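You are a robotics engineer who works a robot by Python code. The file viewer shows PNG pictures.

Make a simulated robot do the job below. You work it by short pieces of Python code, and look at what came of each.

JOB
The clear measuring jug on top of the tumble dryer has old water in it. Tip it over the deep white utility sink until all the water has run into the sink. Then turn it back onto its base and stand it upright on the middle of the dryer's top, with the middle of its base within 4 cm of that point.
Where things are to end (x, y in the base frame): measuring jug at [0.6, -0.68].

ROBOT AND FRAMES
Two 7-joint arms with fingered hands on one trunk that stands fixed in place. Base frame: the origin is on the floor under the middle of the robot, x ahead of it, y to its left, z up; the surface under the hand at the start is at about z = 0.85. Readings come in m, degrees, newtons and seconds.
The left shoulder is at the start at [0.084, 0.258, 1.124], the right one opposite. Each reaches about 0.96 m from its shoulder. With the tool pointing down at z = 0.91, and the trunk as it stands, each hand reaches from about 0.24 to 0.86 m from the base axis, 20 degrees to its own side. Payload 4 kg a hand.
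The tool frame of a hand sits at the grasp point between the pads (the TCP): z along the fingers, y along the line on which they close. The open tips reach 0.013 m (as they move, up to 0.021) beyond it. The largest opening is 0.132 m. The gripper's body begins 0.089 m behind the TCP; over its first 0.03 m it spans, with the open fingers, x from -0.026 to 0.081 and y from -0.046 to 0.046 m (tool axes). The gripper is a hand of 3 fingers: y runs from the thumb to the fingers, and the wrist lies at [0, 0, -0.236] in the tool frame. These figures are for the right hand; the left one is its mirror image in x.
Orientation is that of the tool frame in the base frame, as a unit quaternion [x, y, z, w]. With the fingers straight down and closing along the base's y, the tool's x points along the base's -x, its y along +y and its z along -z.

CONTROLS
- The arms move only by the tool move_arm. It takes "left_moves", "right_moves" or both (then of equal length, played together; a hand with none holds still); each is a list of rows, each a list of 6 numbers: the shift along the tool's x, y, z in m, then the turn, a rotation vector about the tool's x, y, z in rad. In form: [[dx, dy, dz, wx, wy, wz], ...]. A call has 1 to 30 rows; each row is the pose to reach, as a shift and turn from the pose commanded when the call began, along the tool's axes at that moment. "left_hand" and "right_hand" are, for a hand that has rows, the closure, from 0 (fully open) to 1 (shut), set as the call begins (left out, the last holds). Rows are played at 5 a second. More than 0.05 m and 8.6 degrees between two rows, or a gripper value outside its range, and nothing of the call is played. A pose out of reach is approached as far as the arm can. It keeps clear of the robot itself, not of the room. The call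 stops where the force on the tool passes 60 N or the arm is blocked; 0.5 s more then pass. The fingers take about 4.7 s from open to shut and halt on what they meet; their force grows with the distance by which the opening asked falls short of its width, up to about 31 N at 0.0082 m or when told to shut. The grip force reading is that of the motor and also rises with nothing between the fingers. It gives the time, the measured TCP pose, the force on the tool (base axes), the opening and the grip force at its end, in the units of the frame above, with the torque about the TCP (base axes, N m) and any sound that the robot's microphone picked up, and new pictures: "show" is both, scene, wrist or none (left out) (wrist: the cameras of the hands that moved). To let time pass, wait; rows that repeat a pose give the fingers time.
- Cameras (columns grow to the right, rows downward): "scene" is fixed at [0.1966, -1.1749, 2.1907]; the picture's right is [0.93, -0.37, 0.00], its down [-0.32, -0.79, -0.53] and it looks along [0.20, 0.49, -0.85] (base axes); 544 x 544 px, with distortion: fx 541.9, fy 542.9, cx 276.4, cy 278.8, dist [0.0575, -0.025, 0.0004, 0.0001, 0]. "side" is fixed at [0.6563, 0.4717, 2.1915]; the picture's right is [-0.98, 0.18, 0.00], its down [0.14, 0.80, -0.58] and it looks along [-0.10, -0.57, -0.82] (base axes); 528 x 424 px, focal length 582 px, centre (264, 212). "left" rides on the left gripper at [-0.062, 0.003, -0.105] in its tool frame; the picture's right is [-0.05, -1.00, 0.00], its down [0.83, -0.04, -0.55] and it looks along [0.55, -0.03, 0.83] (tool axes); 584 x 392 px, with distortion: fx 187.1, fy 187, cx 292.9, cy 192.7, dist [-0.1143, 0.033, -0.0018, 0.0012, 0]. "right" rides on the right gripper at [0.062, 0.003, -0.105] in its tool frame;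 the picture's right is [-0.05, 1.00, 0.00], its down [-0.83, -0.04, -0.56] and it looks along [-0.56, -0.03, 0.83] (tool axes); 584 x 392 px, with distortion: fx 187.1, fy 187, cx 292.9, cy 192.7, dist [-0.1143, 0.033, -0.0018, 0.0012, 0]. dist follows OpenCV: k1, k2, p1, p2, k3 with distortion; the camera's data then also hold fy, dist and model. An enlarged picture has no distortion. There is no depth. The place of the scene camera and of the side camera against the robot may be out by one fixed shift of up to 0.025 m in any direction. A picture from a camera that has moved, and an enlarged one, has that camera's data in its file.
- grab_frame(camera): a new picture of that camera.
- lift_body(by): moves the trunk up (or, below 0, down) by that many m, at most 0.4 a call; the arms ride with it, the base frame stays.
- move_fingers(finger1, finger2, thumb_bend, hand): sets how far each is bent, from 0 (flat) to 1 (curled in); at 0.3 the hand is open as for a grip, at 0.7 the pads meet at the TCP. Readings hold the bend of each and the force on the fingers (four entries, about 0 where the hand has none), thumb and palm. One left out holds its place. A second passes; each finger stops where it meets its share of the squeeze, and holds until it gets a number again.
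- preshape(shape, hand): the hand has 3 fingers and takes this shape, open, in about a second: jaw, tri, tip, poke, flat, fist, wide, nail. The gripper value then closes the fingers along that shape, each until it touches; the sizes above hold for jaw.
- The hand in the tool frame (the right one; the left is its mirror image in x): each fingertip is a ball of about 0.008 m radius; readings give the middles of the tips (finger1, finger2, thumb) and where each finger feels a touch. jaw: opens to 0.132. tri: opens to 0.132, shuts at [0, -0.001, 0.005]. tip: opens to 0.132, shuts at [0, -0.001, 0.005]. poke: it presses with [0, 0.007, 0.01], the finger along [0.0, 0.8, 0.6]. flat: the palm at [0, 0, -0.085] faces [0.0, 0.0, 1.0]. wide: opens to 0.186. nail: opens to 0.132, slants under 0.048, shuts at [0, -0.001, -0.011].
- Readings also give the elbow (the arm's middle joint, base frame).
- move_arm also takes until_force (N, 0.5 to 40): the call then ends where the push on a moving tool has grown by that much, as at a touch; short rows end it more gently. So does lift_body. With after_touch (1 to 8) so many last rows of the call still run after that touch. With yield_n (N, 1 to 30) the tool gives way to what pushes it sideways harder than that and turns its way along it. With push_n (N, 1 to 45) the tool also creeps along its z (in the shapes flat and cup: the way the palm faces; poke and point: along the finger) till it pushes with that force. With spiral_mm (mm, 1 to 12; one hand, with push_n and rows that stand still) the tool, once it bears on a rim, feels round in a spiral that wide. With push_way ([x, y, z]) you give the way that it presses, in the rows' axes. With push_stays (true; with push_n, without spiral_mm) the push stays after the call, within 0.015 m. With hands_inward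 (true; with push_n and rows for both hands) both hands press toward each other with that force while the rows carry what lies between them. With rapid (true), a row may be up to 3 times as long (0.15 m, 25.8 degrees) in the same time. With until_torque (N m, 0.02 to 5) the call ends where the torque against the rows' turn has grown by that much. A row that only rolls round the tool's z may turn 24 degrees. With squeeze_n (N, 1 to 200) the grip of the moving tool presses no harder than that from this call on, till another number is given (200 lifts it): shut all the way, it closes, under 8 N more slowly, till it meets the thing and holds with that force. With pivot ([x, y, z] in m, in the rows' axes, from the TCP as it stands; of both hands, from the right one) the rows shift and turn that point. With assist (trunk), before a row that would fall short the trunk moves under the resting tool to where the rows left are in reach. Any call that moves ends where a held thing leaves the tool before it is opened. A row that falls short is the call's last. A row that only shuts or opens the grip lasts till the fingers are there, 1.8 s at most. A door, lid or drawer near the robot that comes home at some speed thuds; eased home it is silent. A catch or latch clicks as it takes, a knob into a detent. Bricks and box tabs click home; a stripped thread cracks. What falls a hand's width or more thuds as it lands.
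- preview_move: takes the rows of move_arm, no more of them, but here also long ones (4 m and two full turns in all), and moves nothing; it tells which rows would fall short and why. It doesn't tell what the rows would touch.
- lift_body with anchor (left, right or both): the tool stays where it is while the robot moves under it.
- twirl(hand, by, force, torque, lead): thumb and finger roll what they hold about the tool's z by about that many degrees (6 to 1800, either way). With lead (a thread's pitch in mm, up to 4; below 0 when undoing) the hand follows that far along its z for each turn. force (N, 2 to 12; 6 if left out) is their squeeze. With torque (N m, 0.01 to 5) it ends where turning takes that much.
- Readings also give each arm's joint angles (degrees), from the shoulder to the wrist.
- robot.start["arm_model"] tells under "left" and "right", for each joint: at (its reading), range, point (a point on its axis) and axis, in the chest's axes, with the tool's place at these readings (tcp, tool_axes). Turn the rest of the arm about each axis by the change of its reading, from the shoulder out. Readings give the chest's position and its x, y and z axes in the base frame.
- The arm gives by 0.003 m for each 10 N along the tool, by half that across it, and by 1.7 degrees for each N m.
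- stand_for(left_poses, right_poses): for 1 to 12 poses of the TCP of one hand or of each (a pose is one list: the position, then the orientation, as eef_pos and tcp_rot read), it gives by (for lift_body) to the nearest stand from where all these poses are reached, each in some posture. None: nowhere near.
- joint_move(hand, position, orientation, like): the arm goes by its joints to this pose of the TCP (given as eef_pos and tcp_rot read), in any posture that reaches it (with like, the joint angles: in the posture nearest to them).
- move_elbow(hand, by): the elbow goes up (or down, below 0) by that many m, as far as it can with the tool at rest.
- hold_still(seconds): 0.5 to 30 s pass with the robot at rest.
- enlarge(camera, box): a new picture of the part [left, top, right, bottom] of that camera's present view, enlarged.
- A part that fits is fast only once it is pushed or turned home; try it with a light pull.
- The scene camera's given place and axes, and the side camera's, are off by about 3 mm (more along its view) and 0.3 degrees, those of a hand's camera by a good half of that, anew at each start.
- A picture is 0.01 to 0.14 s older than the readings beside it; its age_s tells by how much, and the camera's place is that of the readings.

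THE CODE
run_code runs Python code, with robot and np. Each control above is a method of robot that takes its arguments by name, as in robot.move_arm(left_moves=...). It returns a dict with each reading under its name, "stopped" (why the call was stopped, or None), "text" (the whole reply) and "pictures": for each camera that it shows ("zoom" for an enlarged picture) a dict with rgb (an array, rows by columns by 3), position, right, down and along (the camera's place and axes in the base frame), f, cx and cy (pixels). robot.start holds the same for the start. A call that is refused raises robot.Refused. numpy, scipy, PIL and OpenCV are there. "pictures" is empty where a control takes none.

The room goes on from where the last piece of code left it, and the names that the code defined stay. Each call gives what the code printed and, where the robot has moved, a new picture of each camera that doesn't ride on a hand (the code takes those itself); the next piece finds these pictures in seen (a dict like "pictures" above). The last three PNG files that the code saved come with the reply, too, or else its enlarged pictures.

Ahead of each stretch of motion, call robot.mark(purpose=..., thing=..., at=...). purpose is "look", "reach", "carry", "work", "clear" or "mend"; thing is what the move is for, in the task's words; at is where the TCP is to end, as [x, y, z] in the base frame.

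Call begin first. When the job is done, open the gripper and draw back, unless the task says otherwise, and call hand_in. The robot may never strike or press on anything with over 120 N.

Request:
begin()

```text
The code runs in /workdir/runs/start0.
time: 0.0
left_eef_pos: [0.4865, -0.0596, 1.1972]
left_tcp_rot: [0.0, 1.0, 0.001, 0.0]
left_force: [-0.2, 0.5, 0.0]
left_wrist_torque: [0.0, -0.04, 0.01]
left_width: 0.132
left_grip_force: 0.1
left_shape: jaw
left_bend: [0.3, 0.3, 0.3]
left_finger forces: [0.0, 0.1, 0.0, 0.0, 0.0, 0.0]
left_fingertips: [[-0.0124, 0.0737, 0.0046], [0.0121, 0.0736, 0.0063], [-0.0002, -0.0753, 0.0041]]
left_joint angles: [126.5, 6.3, -73.6, 68.0, -73.8, 115.2, -21.3]
left_elbow: [0.3943, 0.2673, 1.2677]
right_eef_pos: [0.4614, -0.4932, 1.1753]
right_tcp_rot: [0.0, 1.0, 0.0, -0.001]
right_force: [-0.2, -0.6, 0.1]
right_wrist_torque: [-0.03, 0.03, -0.01]
right_width: 0.132
right_grip_force: 0.1
right_shape: jaw
right_bend: [0.3, 0.3, 0.3]
right_finger forces: [0.0, 0.1, 0.0, 0.0, 0.0, 0.1]
right_fingertips: [[0.0127, 0.0743, 0.0048], [-0.0112, 0.0748, 0.0046], [0.0005, -0.0747, 0.0044]]
right_joint angles: [18.6, 124.4, 5.8, 87.4, -55.6, 101.8, 91.1]
right_elbow: [0.0966, -0.5401, 1.3217]
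trunk travel left (down, up): [-0.165, 0.296]
chest position: [0.0503, -0.0026, 1.1325]
chest axes: [[0.974, 0.0005, -0.2267], [0.0, 1.0, 0.0021], [0.2267, -0.002, 0.974]]
at 0 s; pictures: scene, side
```

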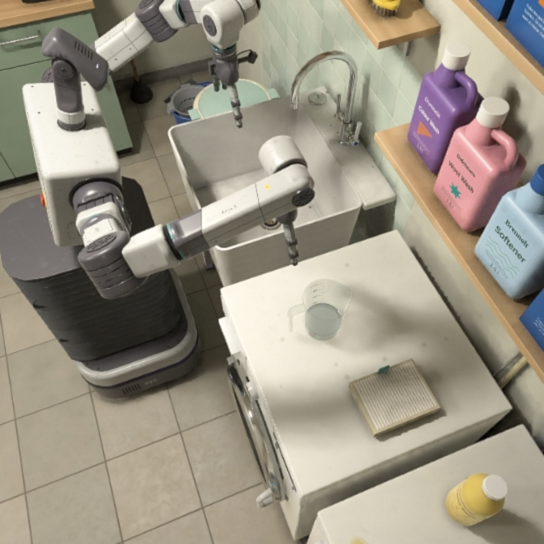

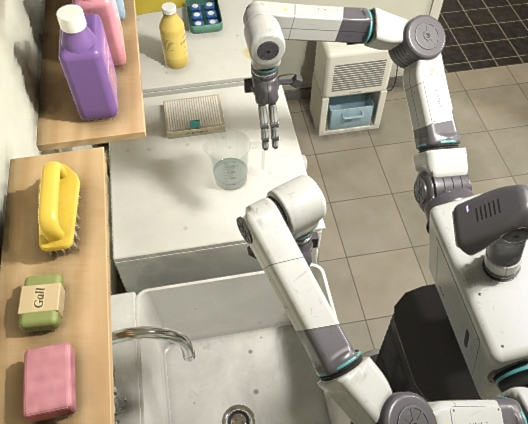

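```python
from PIL import Image
print(robot.start.keys())
import json
print(json.dumps(robot.start['arm_model']))
z1=robot.enlarge(camera='scene',box=[275,260,375,360])
z2=robot.enlarge(camera='side',box=[190,115,290,205])
r=robot.grab_frame(camera='right')
for k,p in [('z1',z1['pictures']['zoom']),('z2',z2['pictures']['zoom']),('r',r['pictures']['right'])]:
    print({a:b for a,b in p.items() if a!='rgb'},p['rgb'].shape)
    Image.fromarray(p['rgb']).save(k+'.png')
```

```text
dict_keys(['stopped', 'text', 'time', 'left_eef_pos', 'left_tcp_rot', 'left_force', 'left_wrist_torque', 'left_width', 'left_grip_force', 'left_shape', 'left_bend', 'left_finger forces', 'left_fingertips', 'left_joint angles', 'left_elbow', 'right_eef_pos', 'right_tcp_rot', 'right_force', 'right_wrist_torque', 'right_width', 'right_grip_force', 'right_shape', 'right_bend', 'right_finger forces', 'right_fingertips', 'right_joint angles', 'right_elbow', 'trunk travel left (down, up)', 'chest position', 'chest axes', 'pictures', 'arm_model'])
{"left": {"at": [126.46, 6.33, -73.6, 67.99, -73.82, 115.2, -21.26], "range": [[-66.0, 170.0], [-23.0, 147.0], [-147.0, 147.0], [2.0, 144.0], [-164.0, 164.0], [-115.0, 115.0], [-172.0, 172.0]], "point": [[0.0352, 0.187, -0.0003], [0.0352, 0.2605, -0.0004], [0.1164, 0.2718, 0.0601], [0.3032, 0.2682, 0.2104], [0.3538, 0.1824, 0.2831], [0.3505, -0.0544, 0.3939], [0.3633, -0.0545, 0.3404]], "axis": [[-0.0005, -1.0, 0.002], [-0.5976, 0.0019, 0.8018], [-0.7969, -0.1111, -0.5938], [0.5982, -0.2824, -0.75], [-0.2205, 0.8417, -0.4928], [0.9066, 0.3632, 0.2147], [-0.2316, 0.003, 0.9728]], "slides": [false, false, false, false, false, false, false], "tcp": [0.4053, -0.0551, 0.164], "tool_axes": [[-0.9728, -0.0007, -0.2316], [0.0, 1.0, -0.0031], [0.2316, -0.003, -0.9728]]},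 "right": {"at": [18.6, 124.41, 5.76, 87.4, -55.62, 101.77, 91.13], "range": [[-66.0, 170.0], [-23.0, 147.0], [-147.0, 147.0], [2.0, 144.0], [-164.0, 164.0], [-115.0, 115.0], [-172.0, 172.0]], "point": [[0.035, -0.1823, 0.0005], [0.035, -0.2559, 0.0006], [0.0163, -0.3398, 0.0553], [0.0017, -0.5338, 0.1955], [0.1025, -0.5575, 0.2623], [0.3307, -0.4874, 0.369], [0.3433, -0.4876, 0.3155]], "axis": [[-0.0005, -1.0, 0.002], [-0.9464, -0.0002, -0.323], [-0.1829, -0.8238, 0.5365], [-0.3599, 0.564, 0.7433], [0.9056, 0.0197, 0.4236], [-0.0181, 0.9998, -0.0077], [0.23, -0.0033, -0.9732]], "slides": [false, false, false, false, false, false, false], "tcp": [0.385, -0.4882, 0.139], "tool_axes": [[-0.9732, 0.0002, -0.23], [0.001, 1.0, -0.0032], [0.23, -0.0033, -0.9732]]}}
{'position': array([ 0.1966, -1.1749,  2.1907]), 'right': array([ 0.9281, -0.3723,  0.    ]), 'down': array([-0.3167, -0.7896, -0.5256]), 'along': array([ 0.1957,  0.4878, -0.8507]), 'f': 2954.9, 'cx': 7.4, 'cy': 102.5, 'age_s': 0.089} (544, 544, 3)
{'position': array([0.6563, 0.4717, 2.1915]), 'right': array([-0.9842,  0.1769,  0.    ]), 'down': array([ 0.1446,  0.8044, -0.5762]), 'along': array([-0.1019, -0.5671, -0.8173]), 'f': 2744.1, 'cx': 377.1, 'cy': 457.0, 'age_s': 0.121} (424, 528, 3)
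{'position': array([ 0.3981, -0.4896,  1.2798]), 'right': array([0.051 , 0.9987, 0.0016]), 'down': array([ 0.8313, -0.0433,  0.5542]), 'along': array([ 0.5535, -0.0269, -0.8324]), 'f': 187.1, 'cx': 292.9, 'cy': 192.7, 'fy': 187.0, 'dist': array([-0.1143,  0.033 , -0.0018,  0.0012,  0.    ]), 'model': 'radial', 'age_s': 0.051} (392, 584, 3)
at 0 s; pictures: z1.png, z2.png, r.png
```

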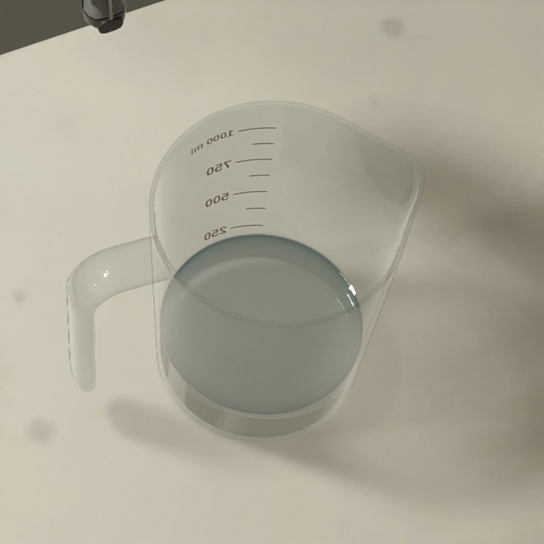

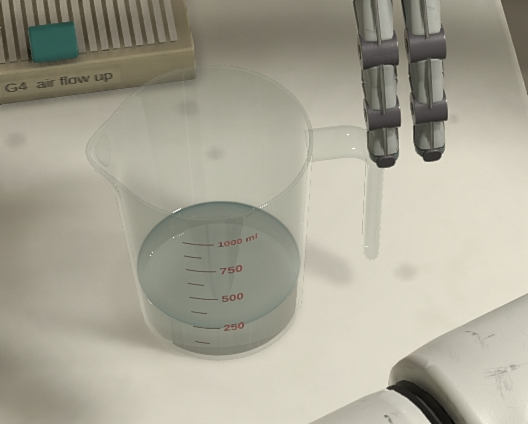

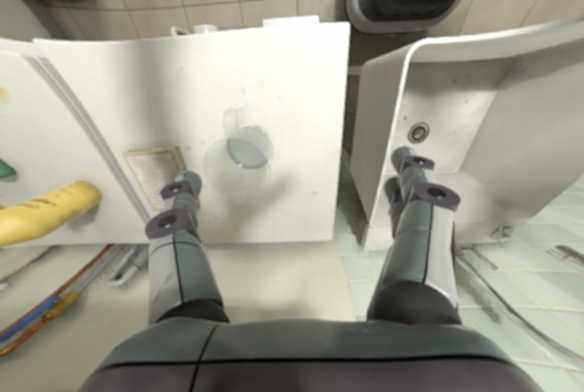

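```python
z3=robot.enlarge(camera='right',box=[185,95,295,215])
z4=robot.enlarge(camera='scene',box=[150,40,410,300])
z5=robot.enlarge(camera='side',box=[100,220,360,424])
for k,p in [('z3',z3['pictures']['zoom']),('z4',z4['pictures']['zoom']),('z5',z5['pictures']['zoom'])]:
    print({a:b for a,b in p.items() if a!='rgb'},p['rgb'].shape)
    Image.fromarray(p['rgb']).resize((p['rgb'].shape[1]*2,p['rgb'].shape[0]*2),Image.LANCZOS).save(k+'.png')
```

```text
{'position': array([ 0.3981, -0.4896,  1.2798]), 'right': array([0.051 , 0.9987, 0.0016]), 'down': array([ 0.8313, -0.0433,  0.5542]), 'along': array([ 0.5535, -0.0269, -0.8324]), 'f': 574.7, 'cx': 465.7, 'cy': 319.4, 'age_s': 0.051} (391, 584, 3)
{'position': array([ 0.1966, -1.1749,  2.1907]), 'right': array([ 0.9281, -0.3723,  0.    ]), 'down': array([-0.3167, -0.7896, -0.5256]), 'along': array([ 0.1957,  0.4878, -0.8507]), 'f': 1137.8, 'cx': 264.5, 'cy': 497.6, 'age_s': 0.089} (544, 544, 3)
{'position': array([0.6563, 0.4717, 2.1915]), 'right': array([-0.9842,  0.1769,  0.    ]), 'down': array([ 0.1446,  0.8044, -0.5762]), 'along': array([-0.1019, -0.5671, -0.8173]), 'f': 1182.9, 'cx': 333.0, 'cy': -6.5, 'age_s': 0.121} (424, 528, 3)
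at 0 s; pictures: z3.png, z4.png, z5.png
```

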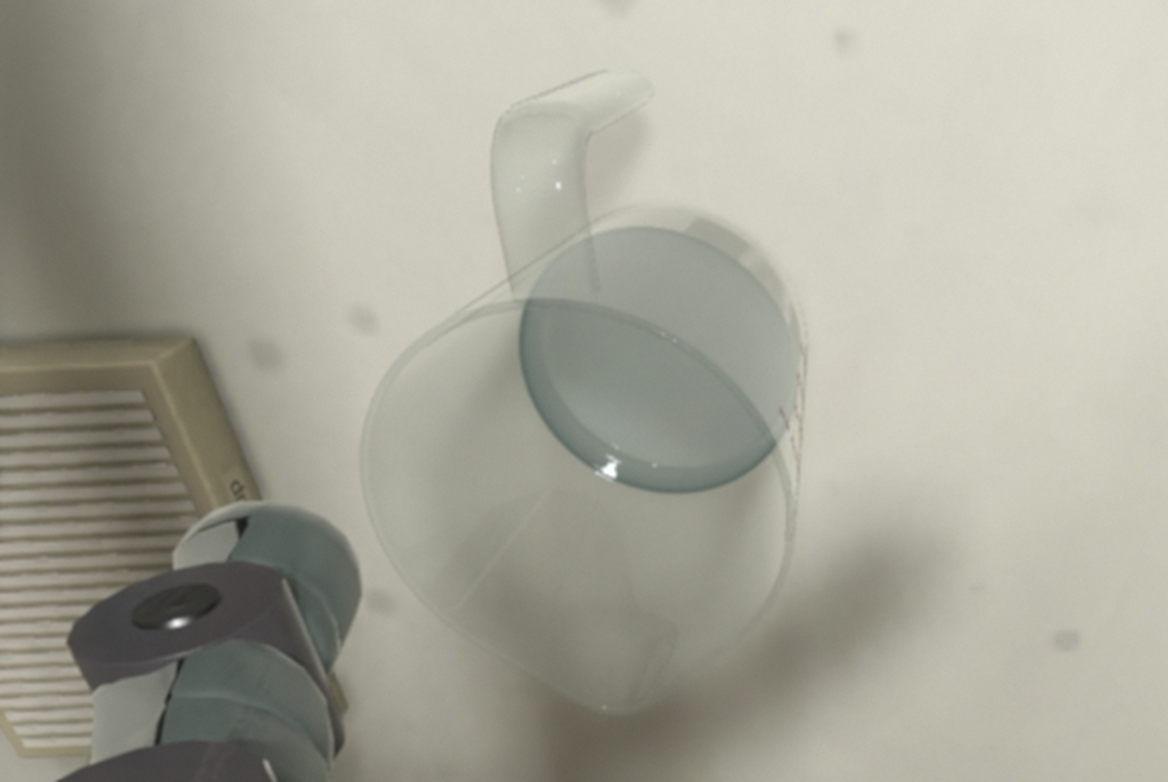

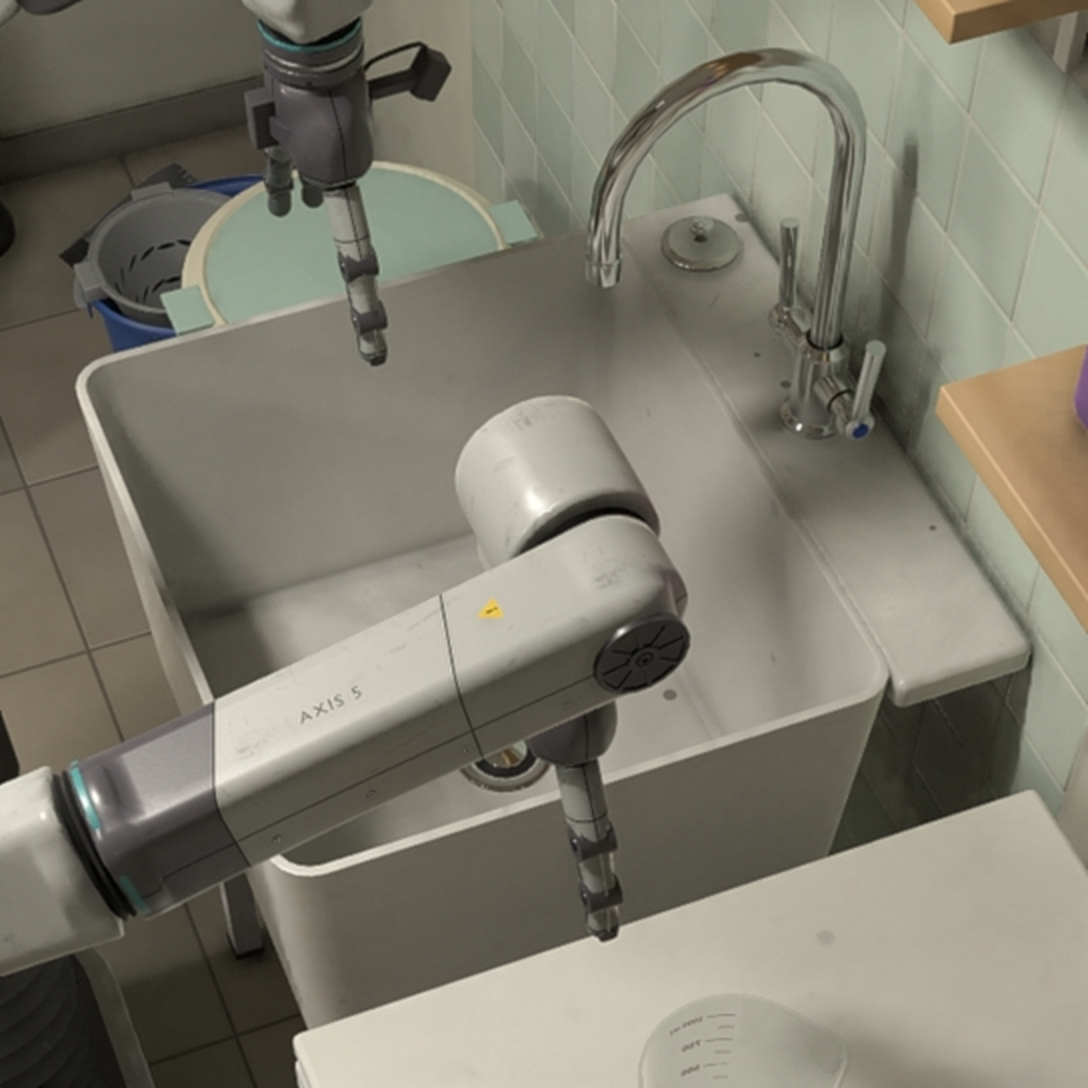

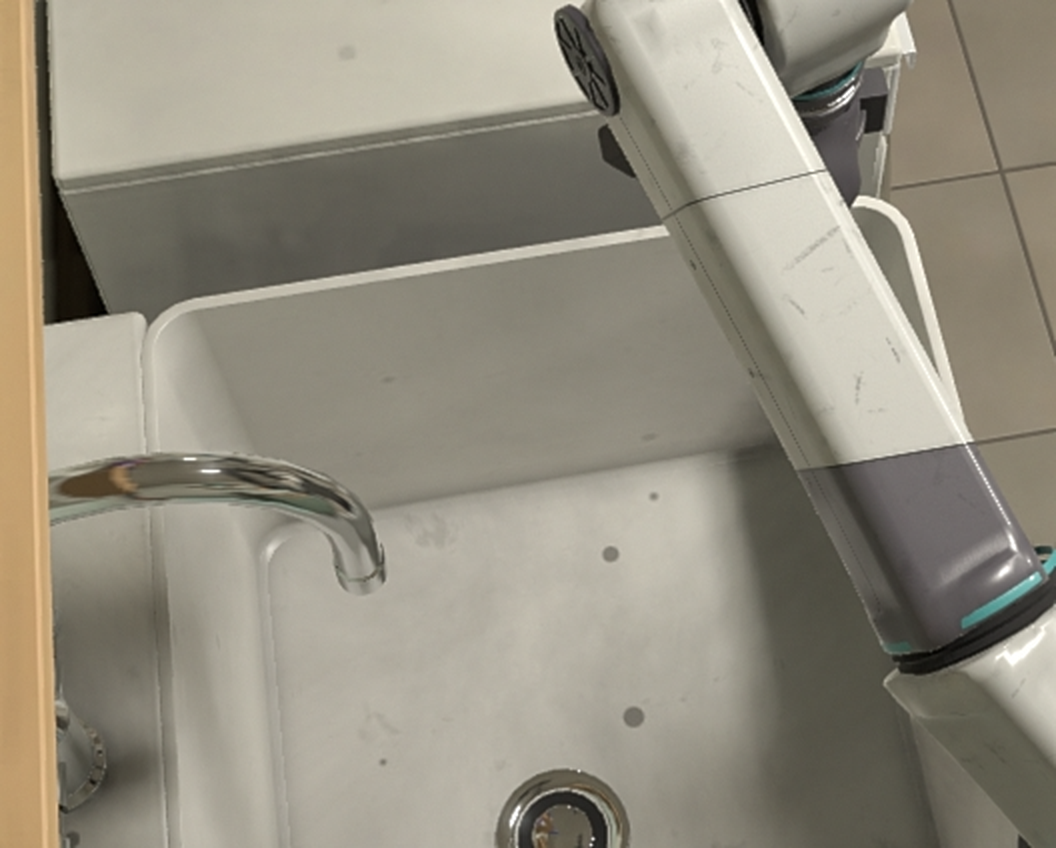

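```python
import cv2
from scipy.spatial.transform import Rotation as Rot
from scipy.optimize import least_squares
P={k:v['pictures']['zoom'] for k,v in dict(z1=z1,z2=z2,z3=z3,z4=z4,z5=z5).items()}
P['scene']=robot.start['pictures']['scene'];P['side']=robot.start['pictures']['side'];P['r']=r['pictures']['right']
def ray(p,u,v):
    if 'dist' in p:
        K=np.array([[p['f'],0,p['cx']],[0,p.get('fy',p['f']),p['cy']],[0,0,1]])
        x,y=cv2.undistortPointsIter(np.array([[[u,v]]],float),K,np.array(p['dist']),None,None,(3,100,1e-9))[0,0]
    else: x,y=(u-p['cx'])/p['f'],(v-p['cy'])/p['f']
    d=p['along']+x*p['right']+y*p['down'];return np.array(p['position']),d/np.linalg.norm(d)
def proj(p,X):
    X=np.atleast_2d(X)-p['position'];c=np.c_[X@p['right'],X@p['down'],X@p['along']]
    if 'dist' in p:
        K=np.array([[p['f'],0,p['cx']],[0,p.get('fy',p['f']),p['cy']],[0,0,1]])
        return cv2.projectPoints(c,np.zeros(3),np.zeros(3),K,np.array(p['dist']))[0][:,0]
    return np.c_[p['cx']+p['f']*c[:,0]/c[:,2],p['cy']+p['f']*c[:,1]/c[:,2]]
def tri(*obs):
    A=np.zeros((3,3));b=np.zeros(3);rs=[]
    for k,u,v in obs:
        o,d=ray(P[k] if isinstance(k,str) else k,u,v);M=np.eye(3)-np.outer(d,d);A+=M;b+=M@o;rs.append((o,M))
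    X=np.linalg.solve(A,b);return X.round(4),[round(float(np.linalg.norm(M@(X-o))),4) for o,M in rs]
def onz(k,u,v,z):
    o,d=ray(P[k] if isinstance(k,str) else k,u,v);return (o+d*(z-o[2])/d[2]).round(4)
S=robot.start
for h in ['right','left']:
    R=Rot.from_quat(S[h+'_tcp_rot']);tips=R.apply(S[h+'_fingertips'])+S[h+'_eef_pos']
    print(h,tips)
    for k in ['z1','z2','z4']: print(k,proj(P[k],tips).round(1).tolist())
print('spout',tri(('z1',424,168),('z2',86,152)),tri(('z1',424,168),('z2',86,152),('z3',306,357)))
print('handle end',tri(('z1',85,388),('z2',371,258)),tri(('z1',85,388),('z2',371,258),('z3',318,41)))
print('spot1',tri(('z1',392,27),('z5',173,26)),tri(('z1',392,27),('z5',173,26),('z3',533,319.5)),onz('z3',533,319.5,.85))
print('spot2',tri(('z1',40,431),('z2',405,271)),onz('z3',309,1,.85))
print('dryer corner',tri(('z4',516,395),('z5',28,90)))
for u,v in [(221,288),(398,230),(512,408),(298,496)]: print(onz('scene',u,v,.85))
for u,v in [(350,22),(333,240),(34,40)]: print(onz('r',u,v,.85))
print('tap',tri(('z4',302,140),('z5',181,290)))
print('drain',tri(('z4',254,378),('z5',281,415)))
print('sink corner',tri(('z4',439,346),('z5',80,157)),tri(('z4',145,434),('z5',448,104)))
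```

```text
right [[ 0.44869043 -0.4189      1.17052541]
 [ 0.47259078 -0.4184      1.17067761]
 [ 0.4608912  -0.5679      1.17090101]]
z1 [[-101.7, -220.5], [-51.0, -237.7], [54.3, 36.9]]
z2 [[471.4, 138.1], [424.3, 145.0], [393.1, -68.5]]
z4 [[222.5, 373.2], [242.0, 366.6], [282.6, 472.3]]
left [[ 0.4989      0.01410905  1.19274741]
 [ 0.4744      0.01401245  1.19104721]
 [ 0.4867     -0.13489165  1.19294941]]
z1 [[-314.5, -910.3], [-360.4, -895.2], [-239.3, -710.3]]
z2 [[563.0, 921.0], [622.7, 912.8], [516.0, 603.6]]
z4 [[140.6, 107.6], [122.9, 113.4], [169.5, 184.6]]
spout (array([ 0.6363, -0.5976,  0.9996]), [0.0016, 0.0016]) (array([ 0.6312, -0.6012,  0.9902]), [0.0112, 0.0046, 0.0142])
handle end (array([ 0.4711, -0.5893,  0.8774]), [0.0016, 0.0016]) (array([ 0.4637, -0.5888,  0.8746]), [0.0093, 0.0058, 0.015])
spot1 (array([ 0.7136, -0.4415,  0.8547]), [0.0009, 0.0009]) (array([ 0.7088, -0.4422,  0.844 ]), [0.0101, 0.0067, 0.0146]) [ 0.6872 -0.4431  0.85  ]
spot2 (array([ 0.4474, -0.593 ,  0.8547]), [0.0001, 0.0001]) [ 0.4279 -0.5934  0.85  ]
dryer corner (array([ 0.912 , -0.3787,  0.8492]), [0.0016, 0.0016])
[ 0.3456 -0.3756  0.85  ]
[ 0.9168 -0.3819  0.85  ]
[ 0.9119 -0.9788  0.85  ]
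[ 0.3318 -0.9723  0.85  ]
[ 0.3192 -0.3818  0.85  ]
[ 0.8826 -0.3783  0.85  ]
[ 0.321 -0.967  0.85 ]
tap (array([0.73  , 0.0155, 1.0633]), [0.0024, 0.0024])
drain (array([0.6478, 0.0087, 0.552 ]), [0.003, 0.003])
sink corner (array([ 0.8462, -0.2611,  0.8595]), [0.0011, 0.0011]) (array([ 0.3799, -0.2521,  0.8652]), [0.004, 0.004])
at 0 s; pictures: none, as the robot has not moved
```

```python
tp={h:Rot.from_quat(S[h+'_tcp_rot']).apply(S[h+'_fingertips'])+S[h+'_eef_pos'] for h in ['right','left']}
obs=[('z1',tp['right'][2],103,12),('z2',tp['right'][0],429,147),('z2',tp['right'][1],384,153),('z4',tp['right'][2],301,461),('z4',tp['left'][2],186,174),('z4',tp['left'][0],156.5,97),('z4',tp['left'][1],140,102)]
pts=[[('z1',392,27),('z5',173,26),('z3',533,319.5)],[('z1',40,431),('z2',405,271),('z3',309,0)],[('z1',424,168),('z2',86,152),('z3',306,357)]]
def res(x):
    s=x[:3];o=[]
    for k,X,u,v in obs:
        o+=list((proj(P[k],X+s)[0]-[u,v])/P[k]['f']*1.3)
    for i,pp in enumerate(pts):
        X=x[3+3*i:6+3*i]
        for k,u,v in pp:
            o+=list((proj(P[k],X+(s if k!='z3' else 0))[0]-[u,v])/P[k]['f']*(1.5 if k!='z3' else .4))
    return np.array(o)
f=least_squares(res,[0,0,0,.69,-.44,.85,.43,-.59,.85,.61,-.6,1.]);print(f.x.round(4),f.fun.round(4))
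shift=f.x[:3]
def fix(p):
    q=dict(p);q['position']=np.array(p['position'])-shift;return q
P0=dict(P)
for k in ['z1','z2','z4','z5','scene','side']:P[k]=fix(P0[k])
print('spout',tri(('z1',424,168),('z2',86,152),('z3',306,357)))
print('handle end',tri(('z1',85,388),('z2',371,258),('z3',318,41)))
for k in ['z1','z2']:
    Image.fromarray(np.clip((P[k]['rgb'].astype(float)-175)*2.5+150,0,255).astype(np.uint8)).resize((P[k]['rgb'].shape[1]*2,P[k]['rgb'].shape[0]*2),Image.LANCZOS).save(k+'c.png')
```

```text
[ 0.0228  0.0033  0.0055  0.6903 -0.4443  0.8485  0.426  -0.595   0.8484
  0.6133 -0.6007  0.993 ] [-0.0001 -0.0026 -0.0007 -0.0025 -0.0019 -0.002   0.0003 -0.0006 -0.0004
  0.0008 -0.0006  0.0015 -0.0019  0.0023 -0.0015  0.0002 -0.0003  0.0006
 -0.001   0.0014  0.0008 -0.0013 -0.0012  0.0015 -0.0017 -0.0017 -0.002
  0.0009 -0.0013  0.0004 -0.0002  0.0013]
spout (array([ 0.6132, -0.6007,  0.9932]), [0.0022, 0.0012, 0.0012])
handle end (array([ 0.4487, -0.5904,  0.8712]), [0.0024, 0.0026, 0.0033])
at 0 s; pictures: z1c.png, z2c.png
```

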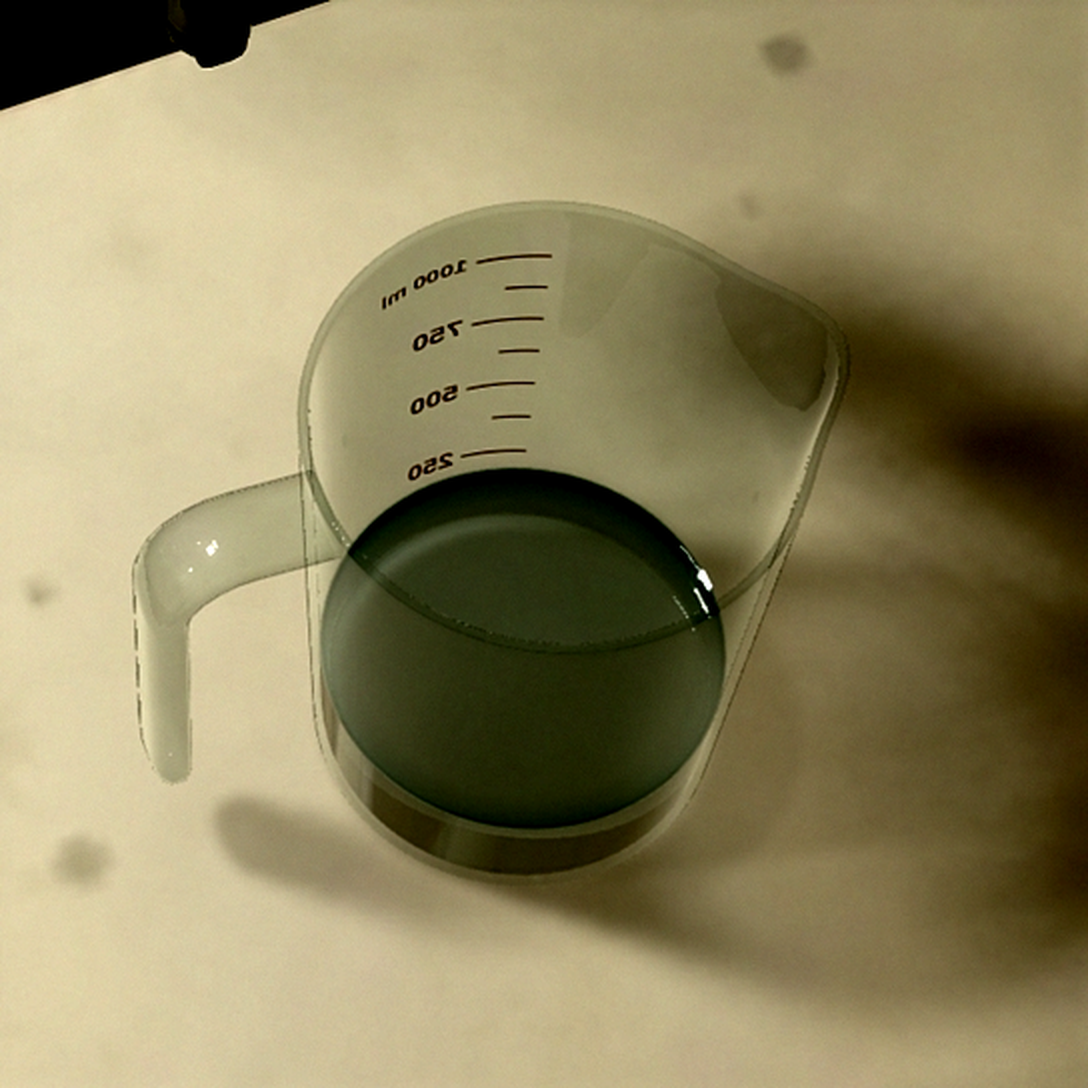

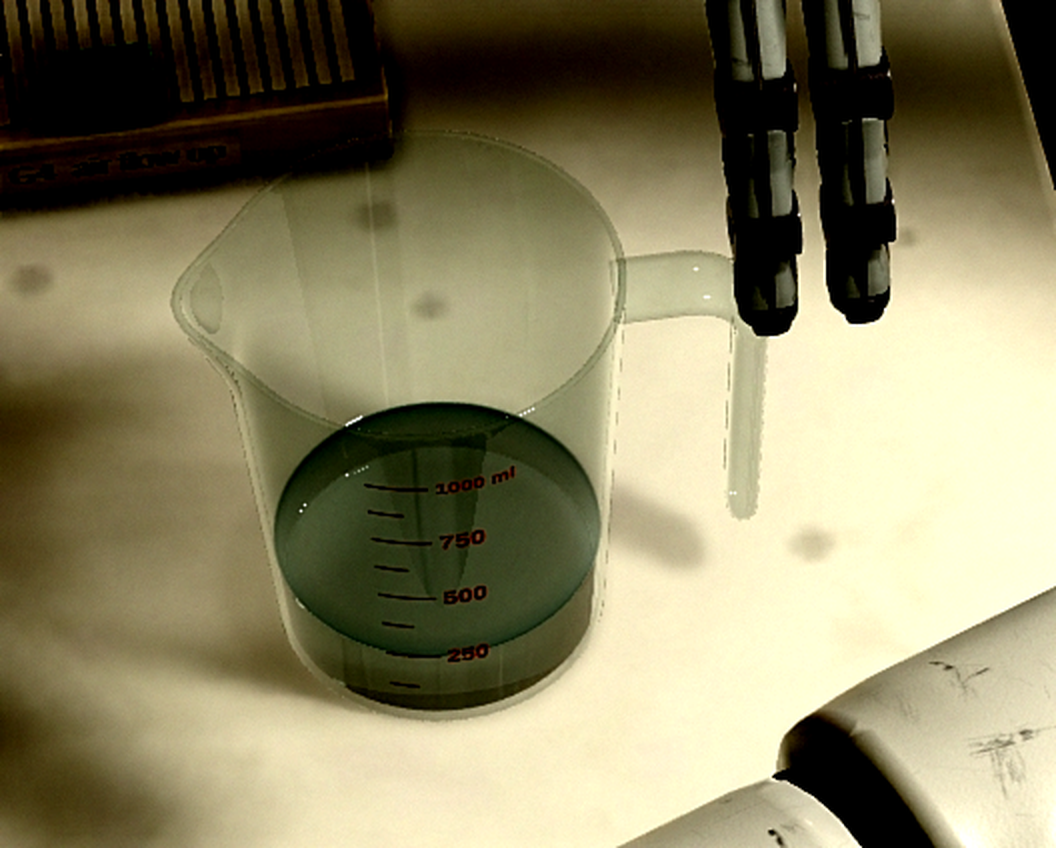

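```python
def fitcirc(d,x0,zfix=None):
    def rr(x):
        o=[]
        z=x[2] if zfix is None else zfix
        for k,l in d.items():
            for u,v in l:
                a,dd=ray(P[k],u/2,v/2);X=a+dd*(z-a[2])/dd[2]
                o.append(np.hypot(X[0]-x[0],X[1]-x[1])-x[3])
        return o
    f=least_squares(rr,x0);return f.x.round(4),np.round(f.fun,4)
print('rim',fitcirc({'z1':[(540,201),(420,231),(330,310),(298,420),(345,552),(440,622),(560,655),(680,632),(770,565)],'z2':[(430,130),(540,157),(610,228),(626,290),(590,370),(500,422),(420,437),(330,421)],'z3':[(360,460),(400,358),(540,297),(670,332),(770,425),(797,520),(400,580)]},[.54,-.6,.99,.06]))
print('water',fitcirc({'z1':[(520,468),(400,505),(322,640),(380,770),(530,829),(680,775),(726,660),(660,520)],'z2':[(440,402),(275,535),(440,655),(599,525),(330,440),(550,620)],'z3':[(640,227),(519,340),(560,440),(675,493),(798,380),(750,270)]},[.54,-.6,.88,.05]))
print('base',fitcirc({'z1':[(520,882),(400,848),(330,770),(640,850),(690,798)],'z2':[(430,719),(330,688),(540,690),(595,630)],'z3':[(660,204),(740,230),(790,290)]},[.54,-.6,.85,.05]))
print('handle top @body',tri(('z1',324/2,512/2),('z2',620/2,290/2),('z3',556/2,295/2)))
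print('handle bend',tri(('z1',190/2,555/2),('z2',720/2,285/2),('z3',538/2,165/2)))
for z in [.97,.975]:
    print(z,[onz('z3',u/2,v/2,z) for u,v in [(492,170),(585,170),(510,280),(597,280),(545,105)]],[onz('z2',u/2,v/2,z) for u,v in [(680,252),(680,316)]])
print('filter',[onz('scene',u,v,.875) for u,v in [(349,383),(412,359),(441,408),(375,435)]])
print('filter',[onz('side',u,v,.875) for u,v in [(163,100),(219,95),(225,127),(164,133)]])
print('filter corner',tri(('scene',349,383),('z2',193,47),('z3',96,169)))
print('sink',[onz('z4',u/2,v/2,.858) for u,v in [(80,375),(290,870),(885,690),(725,195),(1030,660)]])
print('tap',tri(('z4',302,140),('z5',181,290)),tri(('z4',385,32),('z5',100,237)))
print('shelf corner',tri(('scene',375,133),('side',145,135)))
print('dryer',[onz('scene',u,v,.85) for u,v in [(221,288),(398,230),(512,408),(298,496)]])
```

```text
rim (array([ 0.541 , -0.596 ,  0.9936,  0.0596]), array([ 0.0007, -0.0005, -0.001 , -0.0012, -0.0003, -0.0006,  0.001 ,
        0.0014,  0.0017,  0.0006,  0.0005, -0.0004,  0.0007,  0.0006,
       -0.0014, -0.0014, -0.0025, -0.002 , -0.0016,  0.0006,  0.0014,
        0.0026,  0.0023, -0.0012]))
water (array([ 0.542 , -0.5959,  0.8806,  0.0499]), array([ 0.0006, -0.0013, -0.0012, -0.0007,  0.0002,  0.0021,  0.0014,
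        0.0014,  0.0018, -0.0015, -0.0018,  0.0008, -0.0007,  0.0003,
        0.0001, -0.0015, -0.002 , -0.0008,  0.0012,  0.0015]))
base (array([ 0.542 , -0.596 ,  0.8536,  0.0517]), array([-0.0002, -0.0002, -0.001 ,  0.0006,  0.0002,  0.0001, -0.0009,
        0.0005,  0.0005, -0.0002,  0.0006, -0.0001]))
handle top @body (array([ 0.4841, -0.5921,  0.9826]), [0.0019, 0.0016, 0.0012])
handle bend (array([ 0.4531, -0.5901,  0.9803]), [0.0005, 0.0011, 0.0014])
0.97 [array([ 0.4551, -0.604 ,  0.97  ]), array([ 0.4563, -0.5804,  0.97  ]), array([ 0.4829, -0.6065,  0.97  ]), array([ 0.4841, -0.5832,  0.97  ]), array([ 0.4408, -0.5869,  0.97  ])] [array([ 0.461 , -0.6154,  0.97  ]), array([ 0.4653, -0.5907,  0.97  ])]
0.975 [array([ 0.4542, -0.6021,  0.975 ]), array([ 0.4554, -0.5789,  0.975 ]), array([ 0.4815, -0.6046,  0.975 ]), array([ 0.4827, -0.5817,  0.975 ]), array([ 0.4401, -0.5854,  0.975 ])] [array([ 0.4617, -0.611 ,  0.975 ]), array([ 0.466 , -0.5863,  0.975 ])]
filter [array([ 0.5306, -0.7828,  0.875 ]), array([ 0.7107, -0.7842,  0.875 ]), array([ 0.7122, -0.9237,  0.875 ]), array([ 0.5311, -0.9231,  0.875 ])]
filter [array([ 0.7094, -0.9278,  0.875 ]), array([ 0.5308, -0.9188,  0.875 ]), array([ 0.5313, -0.7766,  0.875 ]), array([ 0.7176, -0.7848,  0.875 ])]
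filter corner (array([ 0.5301, -0.779 ,  0.8682]), [0.0029, 0.0091, 0.0108])
sink [array([0.3593, 0.2785, 0.858 ]), array([ 0.3605, -0.257 ,  0.858 ]), array([ 0.8259, -0.2673,  0.858 ]), array([0.9451, 0.2836, 0.858 ]), array([ 0.9404, -0.282 ,  0.858 ])]
tap (array([0.7071, 0.0122, 1.0578]), [0.0024, 0.0024]) (array([0.789 , 0.002 , 1.2125]), [0.0303, 0.0303])
shelf corner (array([ 0.7325, -0.3867,  1.2946]), [0.0029, 0.0029])
dryer [array([ 0.3221, -0.3822,  0.85  ]), array([ 0.891 , -0.3885,  0.85  ]), array([ 0.8861, -0.9829,  0.85  ]), array([ 0.3084, -0.9765,  0.85  ])]
at 0 s; pictures: none, as the robot has not moved
```

```python
AM=S['arm_model']['right']
def fk(q,st=S,am=AM):
    R=np.eye(3);t=np.zeros(3);pts=[];axs=[]
    for i in range(7):
        p=np.array(am['point'][i]);a=np.array(am['axis'][i]);a/=np.linalg.norm(a)
        pts.append(R@p+t);axs.append(R@a)
        Ri=Rot.from_rotvec(a*np.radians(q[i]-am['at'][i])).as_matrix()
        t=t+R@(p-Ri@p);R=R@Ri
    C=np.array(st['chest axes']).T;c=np.array(st['chest position'])
    return C@(R@np.array(am['tcp'])+t)+c, C@R@np.array(am['tool_axes']).T, np.array(pts)@C.T+c, np.array(axs)@C.T
p,R,pts_,axs=fk(AM['at']);print(p,R.round(3),pts_.round(3),axs.round(2))
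for d in [.06,.08,.1]:print(d,proj(P['z4'],pts_[5]-d*axs[5])*2)
print(robot.preview_move(right_moves=[[0,0.05,0.05,0,0,0]]))
```

```text
[ 0.4568013  -0.4908855   1.17958128] [[-1.     0.     0.003]
 [ 0.     1.    -0.001]
 [-0.003 -0.001 -1.   ]] [[ 0.085 -0.185  1.125]
 [ 0.085 -0.258  1.125]
 [ 0.079 -0.343  1.182]
 [ 0.096 -0.537  1.321]
 [ 0.21  -0.561  1.364]
 [ 0.456 -0.491  1.416]
 [ 0.456 -0.491  1.361]] [[-0.   -1.   -0.  ]
 [-1.   -0.   -0.1 ]
 [-0.06 -0.82  0.56]
 [-0.18  0.56  0.81]
 [ 0.98  0.02  0.21]
 [-0.02  1.   -0.  ]
 [ 0.   -0.   -1.  ]]
0.06 [[594.89362414 589.73221458]]
0.08 [[613.17686868 621.21970829]]
0.1 [[631.81603113 653.32016555]]
{'stopped': None, 'text': 'every row is in reach\nright fingertips at the last pose, as now bent (base frame): [[0.448, -0.368, 1.122], [0.472, -0.368, 1.122], [0.46, -0.517, 1.123]]', 'every row is in reach': '', 'right fingertips at the last pose, as now bent (base frame)': [[0.448, -0.368, 1.122], [0.472, -0.368, 1.122], [0.46, -0.517, 1.123]], 'pictures': {}}
at 0 s; pictures: scene, side
```

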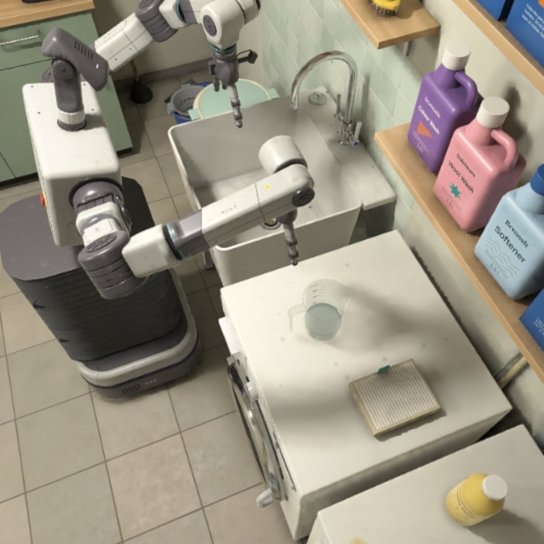

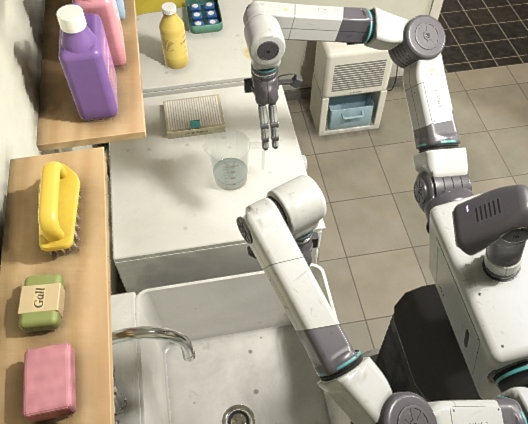

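```python
rng=np.array(AM['range'])
def ik(p,R,q0,w=0.02):
    def rr(q):
        pp,RR,_,_=fk(q)
        return np.r_[(pp-p)*100,Rot.from_matrix(RR@R.T).as_rotvec()*30,w*np.radians(q-q0)*10]
    f=least_squares(rr,np.clip(q0,rng[:,0]+1.01,rng[:,1]-1.01),bounds=(rng[:,0]+1,rng[:,1]-1))
    return f.x,np.linalg.norm(f.fun[:3])/100,np.degrees(np.linalg.norm(f.fun[3:6])/30)
def Rh(head,pitch):
    h,p=np.radians([head,pitch]);z=np.array([np.cos(h)*np.cos(p),np.sin(h)*np.cos(p),-np.sin(p)]);x=np.array([np.cos(h)*np.sin(p),np.sin(h)*np.sin(p),np.cos(p)])
    return np.c_[x,np.cross(z,x),z]
def Rp(head,pitch,tilt):
    h=np.radians(head);return Rot.from_rotvec(-np.radians(tilt)*np.array([np.cos(h),np.sin(h),0])).as_matrix()@Rh(head,pitch)
def interp(a,b,n):
    rv=Rot.from_matrix(a[1].T@b[1]).as_rotvec()
    return [(a[0]+(b[0]-a[0])*t,a[1]@Rot.from_rotvec(rv*t).as_matrix()) for t in np.arange(1,n+1)/n]
def sim(path,q,every=3):
    for i,(p,R) in enumerate(path):
        q,e,er=ik(p,R,q)
        _,_,pt,ax=fk(q)
        if i%every==every-1 or i==len(path)-1:print(i,q.round(0),round(e,3),round(er,1),'el',pt[3].round(2),'wr',pt[5].round(2),'cap',(pt[5]-.1*ax[5]).round(2))
    return q
def rows(path,base):
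    return [list(map(float,np.r_[base[1].T@(p-base[0]),Rot.from_matrix(base[1].T@R).as_rotvec()])) for p,R in path]
cur=(np.array(S['right_eef_pos']),Rot.from_quat(S['right_tcp_rot']).as_matrix())
J=np.array([.5415,-.596])
for pitch in [15,25]:
    print('pitch',pitch)
    Rg=Rh(-94,pitch);g=np.r_[J,.922];pre=g-.11*Rg[:,2]
    q=sim(interp(cur,(pre,Rg),15),np.array(AM['at']),5)
    q=sim(interp((pre,Rg),(g,Rg),4),q,4)
    a=(g+[0,0,.06],Rg);b=(np.array([.62,-.15,.98]),Rh(0,pitch))
    q=sim([a]+interp(a,b,14),q,5)
    q2=sim([(b[0],Rp(0,pitch,t)) for t in range(10,130,10)],q)
    q=sim(interp(b,(np.array([.6,-.68,.922]),Rh(-70,pitch)),15),q,5)
    path=[(pre,Rg),(g,Rg),a,b]+[(b[0],Rp(0,pitch,t)) for t in (40,80,120,60,0)]+[(np.array([.6,-.68,.922]),Rh(-70,pitch))]
    try:print(robot.preview_move(right_moves=rows(path,cur))['text'])
    except Exception as e:print(e)
```

```text
pitch 15
4 [ -4. 138.  11.  87. -64. 100.  71.] 0.0 0.0 el [ 0.19 -0.48  1.36] wr [ 0.55 -0.4   1.31] cap [ 0.57 -0.5   1.35]
9 [-23. 146.  19.  90. -82. 101.  60.] 0.0 0.0 el [ 0.28 -0.44  1.34] wr [ 0.59 -0.32  1.17] cap [ 0.63 -0.38  1.23]
14 [ -44.  146.   31.   94. -112.  110.   48.] 0.0 0.0 el [ 0.34 -0.43  1.26] wr [ 0.56 -0.26  1.01] cap [ 0.64 -0.28  1.08]
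3 [ -43.  137.   23.   92. -120.  101.   45.] 0.0 0.0 el [ 0.31 -0.48  1.25] wr [ 0.56 -0.37  0.98] cap [ 0.63 -0.39  1.05]
4 [ -31.  142.   27.  115. -127.   99.   43.] 0.0 0.0 el [ 0.3  -0.46  1.31] wr [ 0.48 -0.26  1.04] cap [ 0.55 -0.25  1.11]
9 [ -33.  146.   39.  128. -141.   93.   40.] 0.0 0.0 el [ 0.31 -0.43  1.31] wr [ 0.4  -0.18  1.04] cap [ 0.45 -0.14  1.12]
14 [ -40.  146.   49.  131. -157.   75.   30.] 0.0 0.0 el [ 0.33 -0.43  1.29] wr [ 0.39 -0.15  1.04] cap [ 0.41 -0.1   1.12]
2 [ -49.  146.   58.  129. -157.   88.   -5.] 0.0 0.0 el [ 0.35 -0.43  1.25] wr [ 0.39 -0.12  1.03] cap [ 0.42 -0.08  1.12]
5 [ -57.  146.   64.  128. -163.   98.  -38.] 0.005 1.3 el [ 0.37 -0.42  1.21] wr [ 0.39 -0.1   1.02] cap [ 0.41 -0.07  1.11]
8 [ -55.  146.   62.  129. -163.  100.  -66.] 0.023 6.3 el [ 0.37 -0.43  1.22] wr [ 0.39 -0.11  1.02] cap [ 0.41 -0.07  1.11]
11 [ -50.  146.   59.  131. -163.   99.  -93.] 0.04 11.5 el [ 0.36 -0.43  1.24] wr [ 0.38 -0.12  1.03] cap [ 0.4  -0.07  1.12]
4 [ -35.  133.   37.  131. -157.   83.   31.] 0.0 0.0 el [ 0.28 -0.5   1.27] wr [ 0.4  -0.24  1.02] cap [ 0.44 -0.2   1.1 ]
9 [ -32.  121.   26.  120. -156.   85.   30.] 0.0 0.0 el [ 0.24 -0.54  1.24] wr [ 0.45 -0.34  1.  ] cap [ 0.5  -0.32  1.09]
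14 [ -38.  118.   26.   96. -151.   83.   28.] 0.0 0.0 el [ 0.23 -0.55  1.21] wr [ 0.52 -0.47  0.98] cap [ 0.57 -0.47  1.07]
right hand would fall short: row 5, 6, 7, 8, 9 (row 5: joint 1, 2 at its end (1 is at the shoulder); short by 0.001 m and 285.0 degrees; another posture of the arm reaches the last pose; with assist the robot looks for a place from which the rows are in reach)
right fingertips at the last pose, as now bent (base frame): [[0.532, -0.712, 0.934], [0.53, -0.706, 0.911], [0.671, -0.657, 0.923]]
pitch 25
4 [ -2. 135.  11.  87. -64. 100.  69.] 0.0 0.0 el [ 0.18 -0.49  1.35] wr [ 0.54 -0.42  1.32] cap [ 0.56 -0.51  1.35]
9 [-17. 146.  14.  91. -77.  96.  55.] 0.0 0.0 el [ 0.25 -0.44  1.36] wr [ 0.58 -0.34  1.2 ] cap [ 0.62 -0.41  1.26]
14 [ -34.  146.   25.   96. -102.  100.   45.] 0.0 0.0 el [ 0.31 -0.44  1.3 ] wr [ 0.56 -0.28  1.07] cap [ 0.63 -0.32  1.13]
3 [ -35.  138.   17.   93. -111.   91.   42.] 0.0 0.0 el [ 0.3  -0.48  1.28] wr [ 0.56 -0.38  1.02] cap [ 0.62 -0.42  1.09]
4 [ -23.  143.   22.  114. -117.   88.   39.] 0.0 0.0 el [ 0.27 -0.45  1.33] wr [ 0.48 -0.27  1.08] cap [ 0.55 -0.28  1.15]
9 [ -26.  146.   35.  126. -129.   80.   36.] 0.0 0.0 el [ 0.29 -0.43  1.34] wr [ 0.41 -0.19  1.08] cap [ 0.47 -0.16  1.15]
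14 [ -33.  146.   47.  128. -142.   64.   24.] 0.0 0.0 el [ 0.31 -0.43  1.31] wr [ 0.41 -0.15  1.08] cap [ 0.44 -0.11  1.16]
2 [ -50.  146.   63.  124. -144.   87.  -11.] 0.0 0.0 el [ 0.35 -0.42  1.25] wr [ 0.41 -0.1   1.07] cap [ 0.45 -0.07  1.15]
5 [ -65.  146.   74.  124. -159.  105.  -45.] 0.008 1.2 el [ 0.38 -0.42  1.18] wr [ 0.4  -0.08  1.03] cap [ 0.43 -0.05  1.13]
8 [ -62.  146.   69.  126. -163.  108.  -70.] 0.032 7.1 el [ 0.37 -0.42  1.19] wr [ 0.4  -0.09  1.03] cap [ 0.42 -0.06  1.12]
11 [ -53.  146.   62.  129. -163.  106.  -93.] 0.057 14.6 el [ 0.36 -0.43  1.23] wr [ 0.39 -0.11  1.03] cap [ 0.41 -0.07  1.12]
4 [ -28.  133.   34.  128. -143.   73.   26.] 0.0 0.0 el [ 0.26 -0.5   1.29] wr [ 0.42 -0.24  1.06] cap [ 0.47 -0.22  1.14]
9 [ -24.  122.   22.  118. -143.   76.   24.] 0.0 0.0 el [ 0.22 -0.54  1.26] wr [ 0.46 -0.35  1.04] cap [ 0.52 -0.35  1.12]
14 [ -30.  118.   20.   94. -138.   75.   22.] 0.0 0.0 el [ 0.22 -0.55  1.23] wr [ 0.53 -0.48  1.02] cap [ 0.58 -0.5   1.11]
right hand would fall short: row 5, 6, 7, 8, 9 (row 5: the arm would meet the other arm; short by 0.0 m and 299.0 degrees; another posture of the arm reaches the last pose; with assist the robot looks for a place from which the rows are in reach)
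right fingertips at the last pose, as now bent (base frame): [[0.532, -0.713, 0.933], [0.529, -0.704, 0.911], [0.67, -0.657, 0.923]]
at 0 s; pictures: scene, side
```

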